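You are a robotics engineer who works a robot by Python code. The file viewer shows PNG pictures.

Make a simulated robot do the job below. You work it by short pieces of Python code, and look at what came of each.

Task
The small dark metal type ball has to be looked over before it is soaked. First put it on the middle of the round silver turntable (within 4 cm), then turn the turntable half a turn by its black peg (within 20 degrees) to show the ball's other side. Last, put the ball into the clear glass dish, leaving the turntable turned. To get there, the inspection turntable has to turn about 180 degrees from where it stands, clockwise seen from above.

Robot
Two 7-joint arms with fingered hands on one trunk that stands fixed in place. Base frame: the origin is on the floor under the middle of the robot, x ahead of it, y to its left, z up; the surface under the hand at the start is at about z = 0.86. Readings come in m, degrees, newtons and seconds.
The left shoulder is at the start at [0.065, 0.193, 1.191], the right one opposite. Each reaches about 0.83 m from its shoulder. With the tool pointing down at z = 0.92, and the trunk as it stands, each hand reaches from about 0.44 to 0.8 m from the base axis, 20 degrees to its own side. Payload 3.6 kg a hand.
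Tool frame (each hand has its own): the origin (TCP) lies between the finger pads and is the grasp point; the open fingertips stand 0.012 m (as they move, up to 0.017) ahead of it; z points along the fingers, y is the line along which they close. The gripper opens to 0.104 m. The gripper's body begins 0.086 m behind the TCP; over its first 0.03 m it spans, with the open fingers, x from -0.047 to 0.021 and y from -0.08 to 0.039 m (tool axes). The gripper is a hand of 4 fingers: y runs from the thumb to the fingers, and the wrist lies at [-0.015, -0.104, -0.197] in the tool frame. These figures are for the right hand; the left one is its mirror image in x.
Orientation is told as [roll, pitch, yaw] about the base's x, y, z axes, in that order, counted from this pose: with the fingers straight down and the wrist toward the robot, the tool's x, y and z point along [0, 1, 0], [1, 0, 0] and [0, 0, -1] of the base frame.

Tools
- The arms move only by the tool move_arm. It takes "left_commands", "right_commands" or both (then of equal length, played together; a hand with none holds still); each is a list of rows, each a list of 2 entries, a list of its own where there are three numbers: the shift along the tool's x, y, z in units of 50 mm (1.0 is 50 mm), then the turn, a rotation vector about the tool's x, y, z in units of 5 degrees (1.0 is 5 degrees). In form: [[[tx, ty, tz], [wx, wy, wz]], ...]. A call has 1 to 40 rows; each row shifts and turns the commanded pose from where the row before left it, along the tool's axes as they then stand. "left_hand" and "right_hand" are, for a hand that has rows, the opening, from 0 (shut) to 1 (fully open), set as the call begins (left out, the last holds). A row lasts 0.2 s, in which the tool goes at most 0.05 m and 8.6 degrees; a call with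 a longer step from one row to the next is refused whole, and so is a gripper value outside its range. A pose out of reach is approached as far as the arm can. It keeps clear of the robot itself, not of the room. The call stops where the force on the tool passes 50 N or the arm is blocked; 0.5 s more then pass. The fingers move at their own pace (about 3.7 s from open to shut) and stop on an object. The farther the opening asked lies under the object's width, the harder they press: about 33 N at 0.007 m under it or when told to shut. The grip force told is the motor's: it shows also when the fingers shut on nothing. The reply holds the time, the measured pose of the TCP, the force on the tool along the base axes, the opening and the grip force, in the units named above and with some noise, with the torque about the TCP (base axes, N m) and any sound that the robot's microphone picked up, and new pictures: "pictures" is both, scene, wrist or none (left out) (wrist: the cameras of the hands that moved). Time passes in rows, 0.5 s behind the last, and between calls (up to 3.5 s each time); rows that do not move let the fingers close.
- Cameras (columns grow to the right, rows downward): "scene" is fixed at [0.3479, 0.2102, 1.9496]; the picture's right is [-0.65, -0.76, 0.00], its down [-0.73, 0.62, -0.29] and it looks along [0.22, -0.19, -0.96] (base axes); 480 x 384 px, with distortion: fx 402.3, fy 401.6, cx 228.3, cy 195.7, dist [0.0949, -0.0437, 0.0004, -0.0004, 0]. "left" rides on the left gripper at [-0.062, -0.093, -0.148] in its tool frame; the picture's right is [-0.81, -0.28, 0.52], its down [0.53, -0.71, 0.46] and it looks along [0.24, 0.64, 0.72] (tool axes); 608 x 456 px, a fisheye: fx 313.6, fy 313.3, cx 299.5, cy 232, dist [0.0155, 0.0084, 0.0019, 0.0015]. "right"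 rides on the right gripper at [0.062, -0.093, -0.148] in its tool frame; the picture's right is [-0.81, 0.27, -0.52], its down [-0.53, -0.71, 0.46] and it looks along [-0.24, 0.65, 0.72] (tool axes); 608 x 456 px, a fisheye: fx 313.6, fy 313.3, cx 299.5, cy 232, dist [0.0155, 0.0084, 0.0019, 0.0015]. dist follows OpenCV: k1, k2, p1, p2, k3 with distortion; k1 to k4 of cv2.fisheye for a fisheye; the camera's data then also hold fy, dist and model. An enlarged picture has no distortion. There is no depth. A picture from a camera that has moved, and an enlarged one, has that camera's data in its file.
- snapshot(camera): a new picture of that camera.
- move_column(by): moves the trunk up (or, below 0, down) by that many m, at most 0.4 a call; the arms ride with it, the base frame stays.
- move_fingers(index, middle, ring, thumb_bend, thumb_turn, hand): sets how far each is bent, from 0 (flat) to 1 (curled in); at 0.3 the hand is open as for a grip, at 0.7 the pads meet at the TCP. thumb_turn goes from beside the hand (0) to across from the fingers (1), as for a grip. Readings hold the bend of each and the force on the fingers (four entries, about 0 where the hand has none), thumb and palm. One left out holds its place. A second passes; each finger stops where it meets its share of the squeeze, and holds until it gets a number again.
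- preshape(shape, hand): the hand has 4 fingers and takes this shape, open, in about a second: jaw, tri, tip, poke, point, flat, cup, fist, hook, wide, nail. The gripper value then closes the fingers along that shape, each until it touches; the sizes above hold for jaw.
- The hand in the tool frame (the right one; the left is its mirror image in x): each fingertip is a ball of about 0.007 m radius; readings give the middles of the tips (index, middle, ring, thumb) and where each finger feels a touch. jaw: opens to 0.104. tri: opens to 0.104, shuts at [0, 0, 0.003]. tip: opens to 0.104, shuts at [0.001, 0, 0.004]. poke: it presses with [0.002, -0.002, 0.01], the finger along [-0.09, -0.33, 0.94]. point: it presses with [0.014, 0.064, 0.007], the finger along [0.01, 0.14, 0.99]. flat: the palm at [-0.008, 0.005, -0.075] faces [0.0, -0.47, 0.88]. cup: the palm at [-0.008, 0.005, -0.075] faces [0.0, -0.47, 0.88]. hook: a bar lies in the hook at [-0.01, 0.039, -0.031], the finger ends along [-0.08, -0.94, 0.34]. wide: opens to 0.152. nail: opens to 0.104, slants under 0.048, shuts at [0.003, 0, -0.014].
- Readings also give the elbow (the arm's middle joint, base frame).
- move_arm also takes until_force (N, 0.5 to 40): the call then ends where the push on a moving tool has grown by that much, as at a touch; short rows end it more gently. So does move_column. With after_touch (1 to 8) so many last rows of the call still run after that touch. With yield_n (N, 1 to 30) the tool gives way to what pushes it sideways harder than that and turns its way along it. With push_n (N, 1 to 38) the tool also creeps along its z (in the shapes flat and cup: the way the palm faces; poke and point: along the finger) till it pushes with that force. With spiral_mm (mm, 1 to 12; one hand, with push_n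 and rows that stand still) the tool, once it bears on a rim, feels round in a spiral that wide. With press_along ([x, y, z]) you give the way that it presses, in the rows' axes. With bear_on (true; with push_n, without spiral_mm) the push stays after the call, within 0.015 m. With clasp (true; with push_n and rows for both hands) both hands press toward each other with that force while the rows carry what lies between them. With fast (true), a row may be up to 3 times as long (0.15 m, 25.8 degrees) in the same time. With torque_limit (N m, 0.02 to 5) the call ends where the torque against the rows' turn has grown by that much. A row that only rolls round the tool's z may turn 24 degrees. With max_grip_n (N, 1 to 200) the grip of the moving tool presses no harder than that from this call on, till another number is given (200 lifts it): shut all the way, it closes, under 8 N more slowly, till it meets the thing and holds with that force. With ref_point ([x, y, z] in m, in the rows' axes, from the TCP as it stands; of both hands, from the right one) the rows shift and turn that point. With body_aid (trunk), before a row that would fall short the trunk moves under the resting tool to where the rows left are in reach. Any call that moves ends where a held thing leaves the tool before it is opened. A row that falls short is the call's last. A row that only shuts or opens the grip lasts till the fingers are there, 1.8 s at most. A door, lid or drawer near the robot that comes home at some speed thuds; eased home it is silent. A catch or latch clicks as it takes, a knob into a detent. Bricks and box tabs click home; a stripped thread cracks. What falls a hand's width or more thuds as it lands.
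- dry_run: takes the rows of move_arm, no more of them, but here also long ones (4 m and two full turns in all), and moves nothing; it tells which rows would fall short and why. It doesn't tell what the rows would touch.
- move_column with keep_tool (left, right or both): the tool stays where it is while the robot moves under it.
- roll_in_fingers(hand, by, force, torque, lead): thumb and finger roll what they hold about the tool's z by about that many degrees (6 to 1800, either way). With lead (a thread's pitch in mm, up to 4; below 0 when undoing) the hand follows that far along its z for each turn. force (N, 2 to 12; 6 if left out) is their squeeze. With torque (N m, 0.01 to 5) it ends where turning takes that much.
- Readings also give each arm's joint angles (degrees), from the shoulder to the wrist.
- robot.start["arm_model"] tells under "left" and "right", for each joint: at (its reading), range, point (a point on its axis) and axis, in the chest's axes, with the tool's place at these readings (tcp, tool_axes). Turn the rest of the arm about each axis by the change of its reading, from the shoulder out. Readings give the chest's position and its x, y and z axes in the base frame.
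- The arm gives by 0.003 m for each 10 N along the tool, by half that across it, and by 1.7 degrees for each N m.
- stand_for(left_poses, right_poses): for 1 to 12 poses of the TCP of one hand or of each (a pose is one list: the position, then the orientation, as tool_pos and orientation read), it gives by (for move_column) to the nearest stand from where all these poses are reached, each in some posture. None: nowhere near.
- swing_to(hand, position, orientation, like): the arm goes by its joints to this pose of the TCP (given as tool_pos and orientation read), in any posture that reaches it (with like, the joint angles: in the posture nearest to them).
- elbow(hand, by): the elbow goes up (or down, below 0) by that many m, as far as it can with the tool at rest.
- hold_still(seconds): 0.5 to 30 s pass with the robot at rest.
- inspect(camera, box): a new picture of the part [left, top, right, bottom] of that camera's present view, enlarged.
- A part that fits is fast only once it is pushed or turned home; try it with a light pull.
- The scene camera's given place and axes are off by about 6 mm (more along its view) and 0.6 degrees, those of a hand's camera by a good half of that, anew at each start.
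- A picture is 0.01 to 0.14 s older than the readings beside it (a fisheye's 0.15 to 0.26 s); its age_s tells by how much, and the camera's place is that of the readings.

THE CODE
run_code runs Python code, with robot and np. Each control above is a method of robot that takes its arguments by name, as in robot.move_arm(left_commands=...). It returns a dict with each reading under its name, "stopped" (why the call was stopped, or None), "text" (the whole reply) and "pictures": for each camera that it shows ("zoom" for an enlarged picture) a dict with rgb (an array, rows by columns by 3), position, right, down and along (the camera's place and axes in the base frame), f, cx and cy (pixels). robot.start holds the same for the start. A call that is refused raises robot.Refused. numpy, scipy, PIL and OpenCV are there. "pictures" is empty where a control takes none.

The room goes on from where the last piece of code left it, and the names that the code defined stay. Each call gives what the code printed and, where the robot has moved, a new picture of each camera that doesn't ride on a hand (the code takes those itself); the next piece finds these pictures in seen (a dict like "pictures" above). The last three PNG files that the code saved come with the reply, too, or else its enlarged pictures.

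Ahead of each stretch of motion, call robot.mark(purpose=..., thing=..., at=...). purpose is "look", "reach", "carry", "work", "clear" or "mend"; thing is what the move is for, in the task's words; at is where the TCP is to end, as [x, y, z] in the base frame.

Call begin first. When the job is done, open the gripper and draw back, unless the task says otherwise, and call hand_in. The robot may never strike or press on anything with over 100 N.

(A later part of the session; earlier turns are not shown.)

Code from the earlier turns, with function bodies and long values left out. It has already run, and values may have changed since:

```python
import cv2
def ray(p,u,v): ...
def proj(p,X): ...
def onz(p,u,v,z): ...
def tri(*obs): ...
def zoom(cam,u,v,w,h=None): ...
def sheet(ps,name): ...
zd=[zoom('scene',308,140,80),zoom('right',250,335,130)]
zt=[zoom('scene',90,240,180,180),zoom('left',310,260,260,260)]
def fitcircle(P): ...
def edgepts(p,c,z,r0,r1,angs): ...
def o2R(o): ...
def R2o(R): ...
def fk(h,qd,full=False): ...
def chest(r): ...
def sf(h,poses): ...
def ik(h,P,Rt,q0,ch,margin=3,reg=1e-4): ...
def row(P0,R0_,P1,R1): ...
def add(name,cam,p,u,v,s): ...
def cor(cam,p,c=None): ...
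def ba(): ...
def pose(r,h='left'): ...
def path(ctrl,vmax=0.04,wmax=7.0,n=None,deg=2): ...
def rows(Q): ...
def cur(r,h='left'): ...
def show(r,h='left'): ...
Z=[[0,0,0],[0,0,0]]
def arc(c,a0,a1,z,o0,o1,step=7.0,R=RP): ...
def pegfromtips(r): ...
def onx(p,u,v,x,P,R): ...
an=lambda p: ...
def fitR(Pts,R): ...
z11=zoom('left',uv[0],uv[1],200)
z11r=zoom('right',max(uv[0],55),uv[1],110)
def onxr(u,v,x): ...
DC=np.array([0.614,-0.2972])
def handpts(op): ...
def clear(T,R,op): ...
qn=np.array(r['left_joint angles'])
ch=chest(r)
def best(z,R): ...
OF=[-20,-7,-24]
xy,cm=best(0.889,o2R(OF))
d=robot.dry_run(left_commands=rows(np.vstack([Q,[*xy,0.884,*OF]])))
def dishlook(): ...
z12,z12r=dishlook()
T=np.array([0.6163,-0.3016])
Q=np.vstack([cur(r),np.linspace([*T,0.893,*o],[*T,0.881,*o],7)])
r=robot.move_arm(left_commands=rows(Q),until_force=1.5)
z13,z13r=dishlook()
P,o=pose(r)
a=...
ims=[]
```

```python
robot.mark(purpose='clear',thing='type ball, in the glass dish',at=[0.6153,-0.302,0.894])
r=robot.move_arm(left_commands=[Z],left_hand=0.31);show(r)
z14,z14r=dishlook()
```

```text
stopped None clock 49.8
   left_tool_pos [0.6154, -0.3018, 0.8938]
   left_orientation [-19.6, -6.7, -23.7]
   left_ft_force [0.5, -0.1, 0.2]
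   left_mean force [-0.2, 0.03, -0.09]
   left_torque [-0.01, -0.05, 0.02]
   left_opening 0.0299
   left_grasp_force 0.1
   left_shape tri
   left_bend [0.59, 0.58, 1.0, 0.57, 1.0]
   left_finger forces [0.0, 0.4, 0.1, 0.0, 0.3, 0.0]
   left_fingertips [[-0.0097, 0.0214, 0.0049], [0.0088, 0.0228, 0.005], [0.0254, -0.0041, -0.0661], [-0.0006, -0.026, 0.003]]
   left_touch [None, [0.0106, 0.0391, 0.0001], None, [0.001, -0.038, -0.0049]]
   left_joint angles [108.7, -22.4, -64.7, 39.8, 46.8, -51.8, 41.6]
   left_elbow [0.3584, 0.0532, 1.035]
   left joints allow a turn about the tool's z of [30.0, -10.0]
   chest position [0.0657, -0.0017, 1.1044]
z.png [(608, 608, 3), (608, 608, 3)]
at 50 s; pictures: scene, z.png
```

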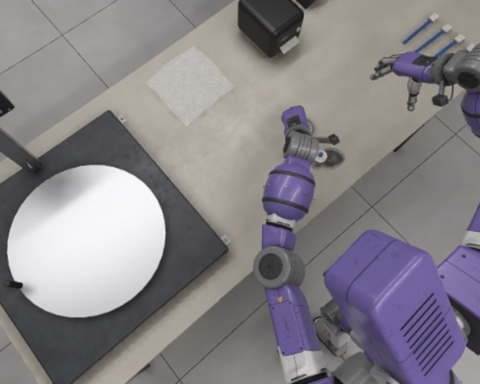

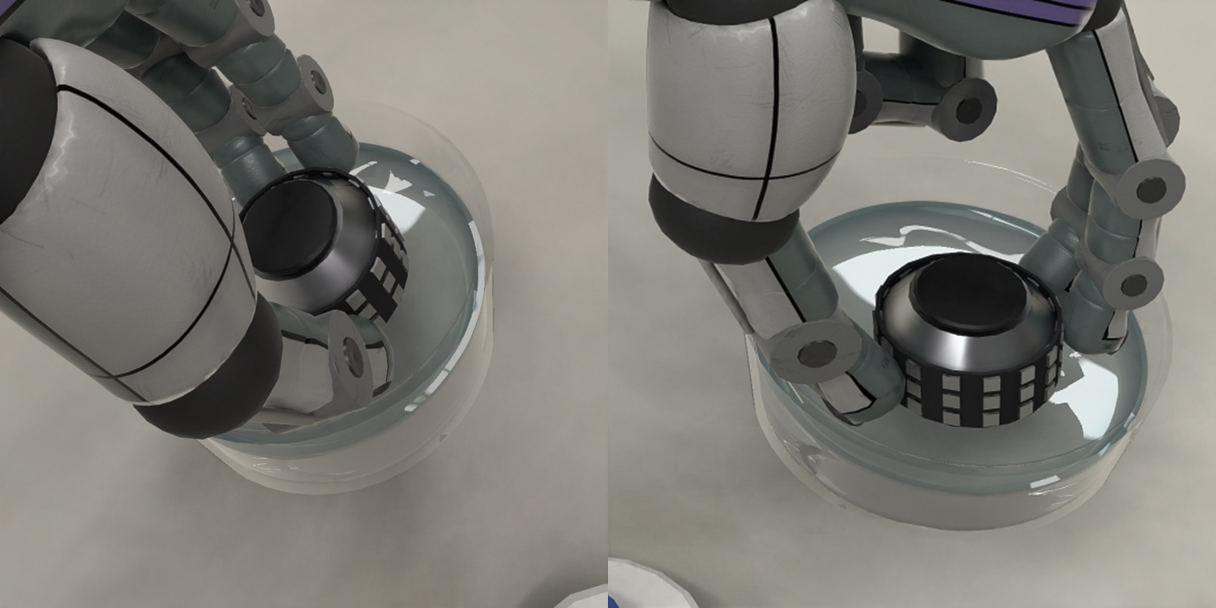

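```python
P,o=pose(r)
robot.mark(purpose='clear',thing='type ball and glass dish',at=[0.615,-0.301,0.94])
Q=np.array([[P[0],P[1],P[2]+dz,*o] for dz in (0,0.003,0.008,0.016,0.03,0.046)])
r=robot.move_arm(left_commands=rows(Q));show(r)
z15,z15r=dishlook()
```

```text
stopped None clock 51.3
   left_tool_pos [0.616, -0.3013, 0.9433]
   left_orientation [-19.8, -6.6, -23.8]
   left_ft_force [-0.8, 0.1, 0.7]
   left_torque [0.02, 0.01, -0.01]
   left_opening 0.0308
   left_grasp_force 0.0
   left_shape tri
   left_bend [0.57, 0.58, 0.95, 0.58, 1.0]
   left_finger forces [0.0, 0.1, 0.1, 0.0, 0.1, 0.1]
   left_fingertips [[-0.0092, 0.0237, 0.0037], [0.0081, 0.0224, 0.0047], [0.0258, -0.0068, -0.056], [0.0004, -0.0249, 0.0032]]
   left_joint angles [119.1, -21.0, -75.7, 39.7, 62.3, -51.2, 45.0]
   left_elbow [0.3633, 0.0534, 1.0795]
   left joints allow a turn about the tool's z of [30.0, 0.0]
   chest position [0.0659, -0.0017, 1.1039]
z.png [(608, 608, 3), (608, 608, 3)]
at 51 s; pictures: scene, z.png
```

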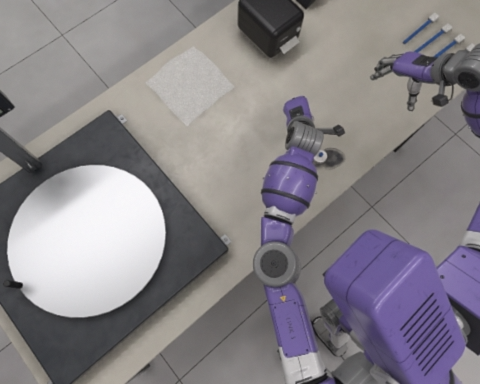

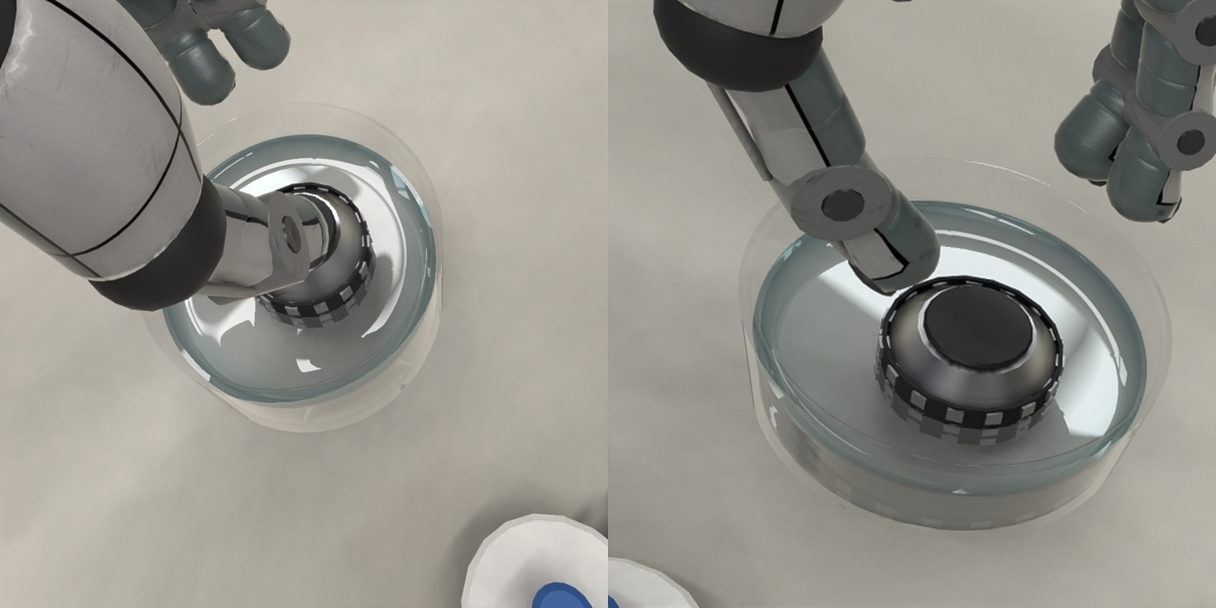

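```python
P,o=pose(r)
Q=path([cur(r),[0.60,-0.27,1.04,*o],[0.53,-0.04,1.08,-8,-5,-15]])
d=robot.dry_run(left_commands=rows(Q));print(d['text']);assert d['text'].startswith('every')
robot.mark(purpose='clear',thing='glass dish',at=[0.53,-0.04,1.08])
r=robot.move_arm(left_commands=rows(Q),left_hand=1.0);show(r)
f1=zoom('scene',90,240,180,180);f2=zoom('scene',308,140,80)
R4=robot.snapshot(camera='right')['pictures']['right'];uv=proj(R4,[0.60,-0.297,0.88])[0];f3=zoom('right',uv[0],uv[1],150)
sheet([f1,f2,f3],'final.png');sheet([zt[0],zd[0]],'start.png')
```

```text
every row is in reach
left fingertips at the last pose, as now bent (base frame): [[0.55, -0.055, 1.077], [0.555, -0.038, 1.074], [0.527, -0.005, 1.128], [0.506, -0.034, 1.072]]
stopped None clock 53.8
   left_tool_pos [0.5329, -0.0357, 1.0792]
   left_orientation [-7.9, -5.2, -15.2]
   left_ft_force [0.7, 0.3, 0.4]
   left_torque [0.03, 0.03, 0.0]
   left_opening 0.1038
   left_grasp_force 0.1
   left_shape tri
   left_bend [0.3, 0.3, 0.95, 0.33, 0.97]
   left_finger forces [0.0, 0.0, 0.0, 0.0, 0.0, 0.1]
   left_fingertips [[-0.0085, 0.0598, 0.0032], [0.0082, 0.0587, 0.0035], [0.0258, -0.0068, -0.056], [-0.0005, -0.0606, 0.0023]]
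   left_joint angles [141.9, 27.1, -81.4, 104.9, 75.6, -77.6, 68.6]
   left_elbow [0.3572, 0.3092, 1.1917]
   left joints allow a turn about the tool's z of [140.0, -120.0]
   chest position [0.067, 0.0005, 1.1049]
final.png [(384, 480, 3), (384, 480, 3), (608, 608, 3)]
start.png [(384, 480, 3), (384, 480, 3)]
at 54 s; pictures: scene, final.png, start.png
```

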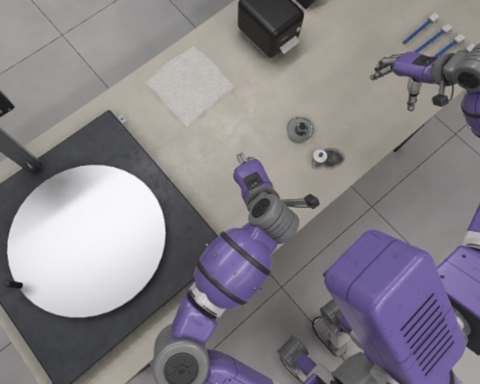

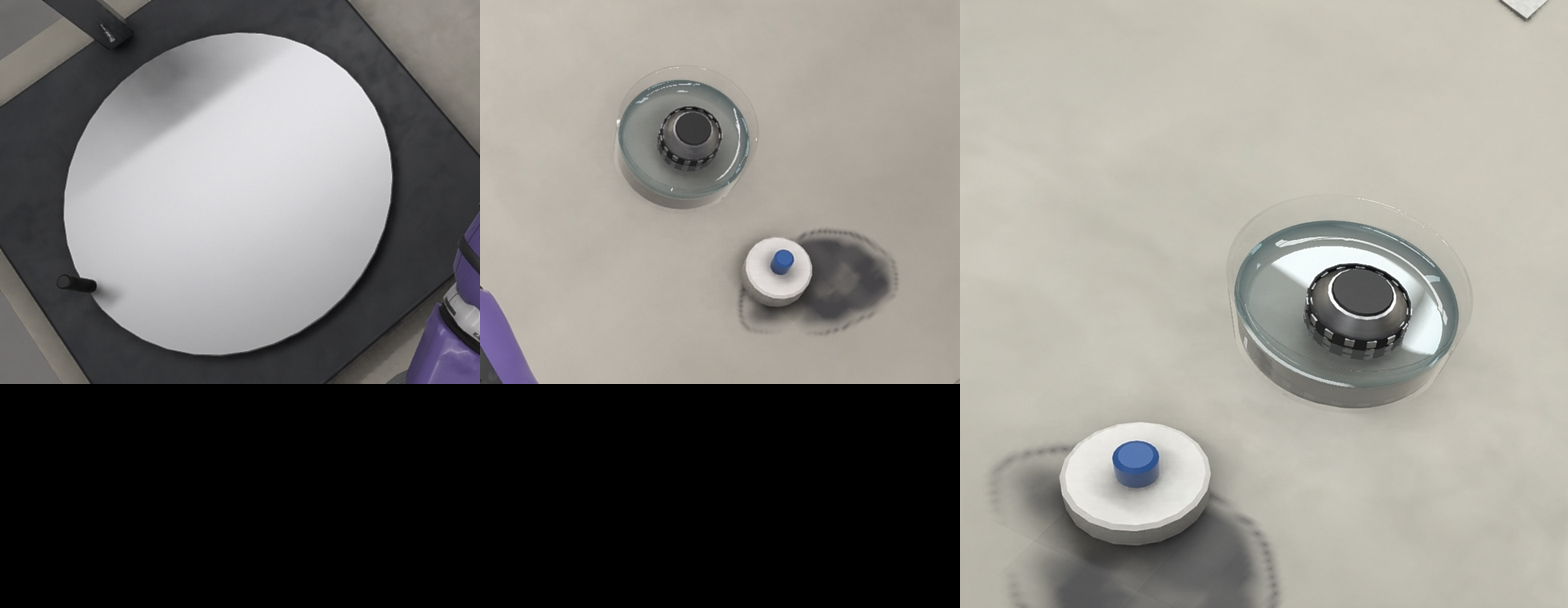

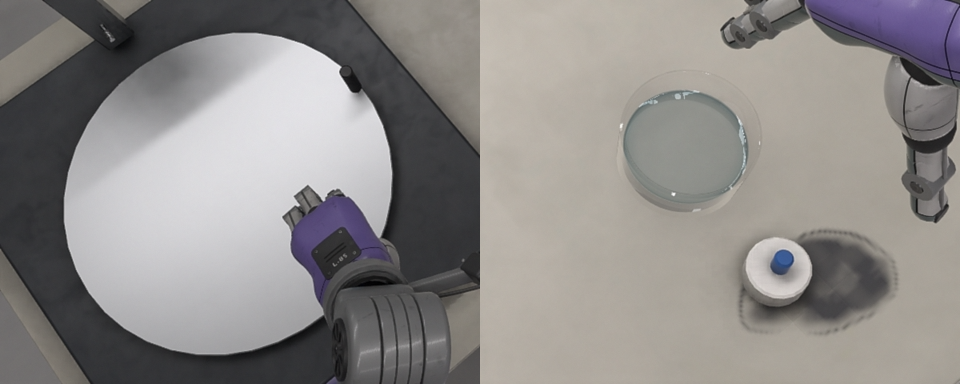

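Request:
hand_in()

```text
Handed in.
```

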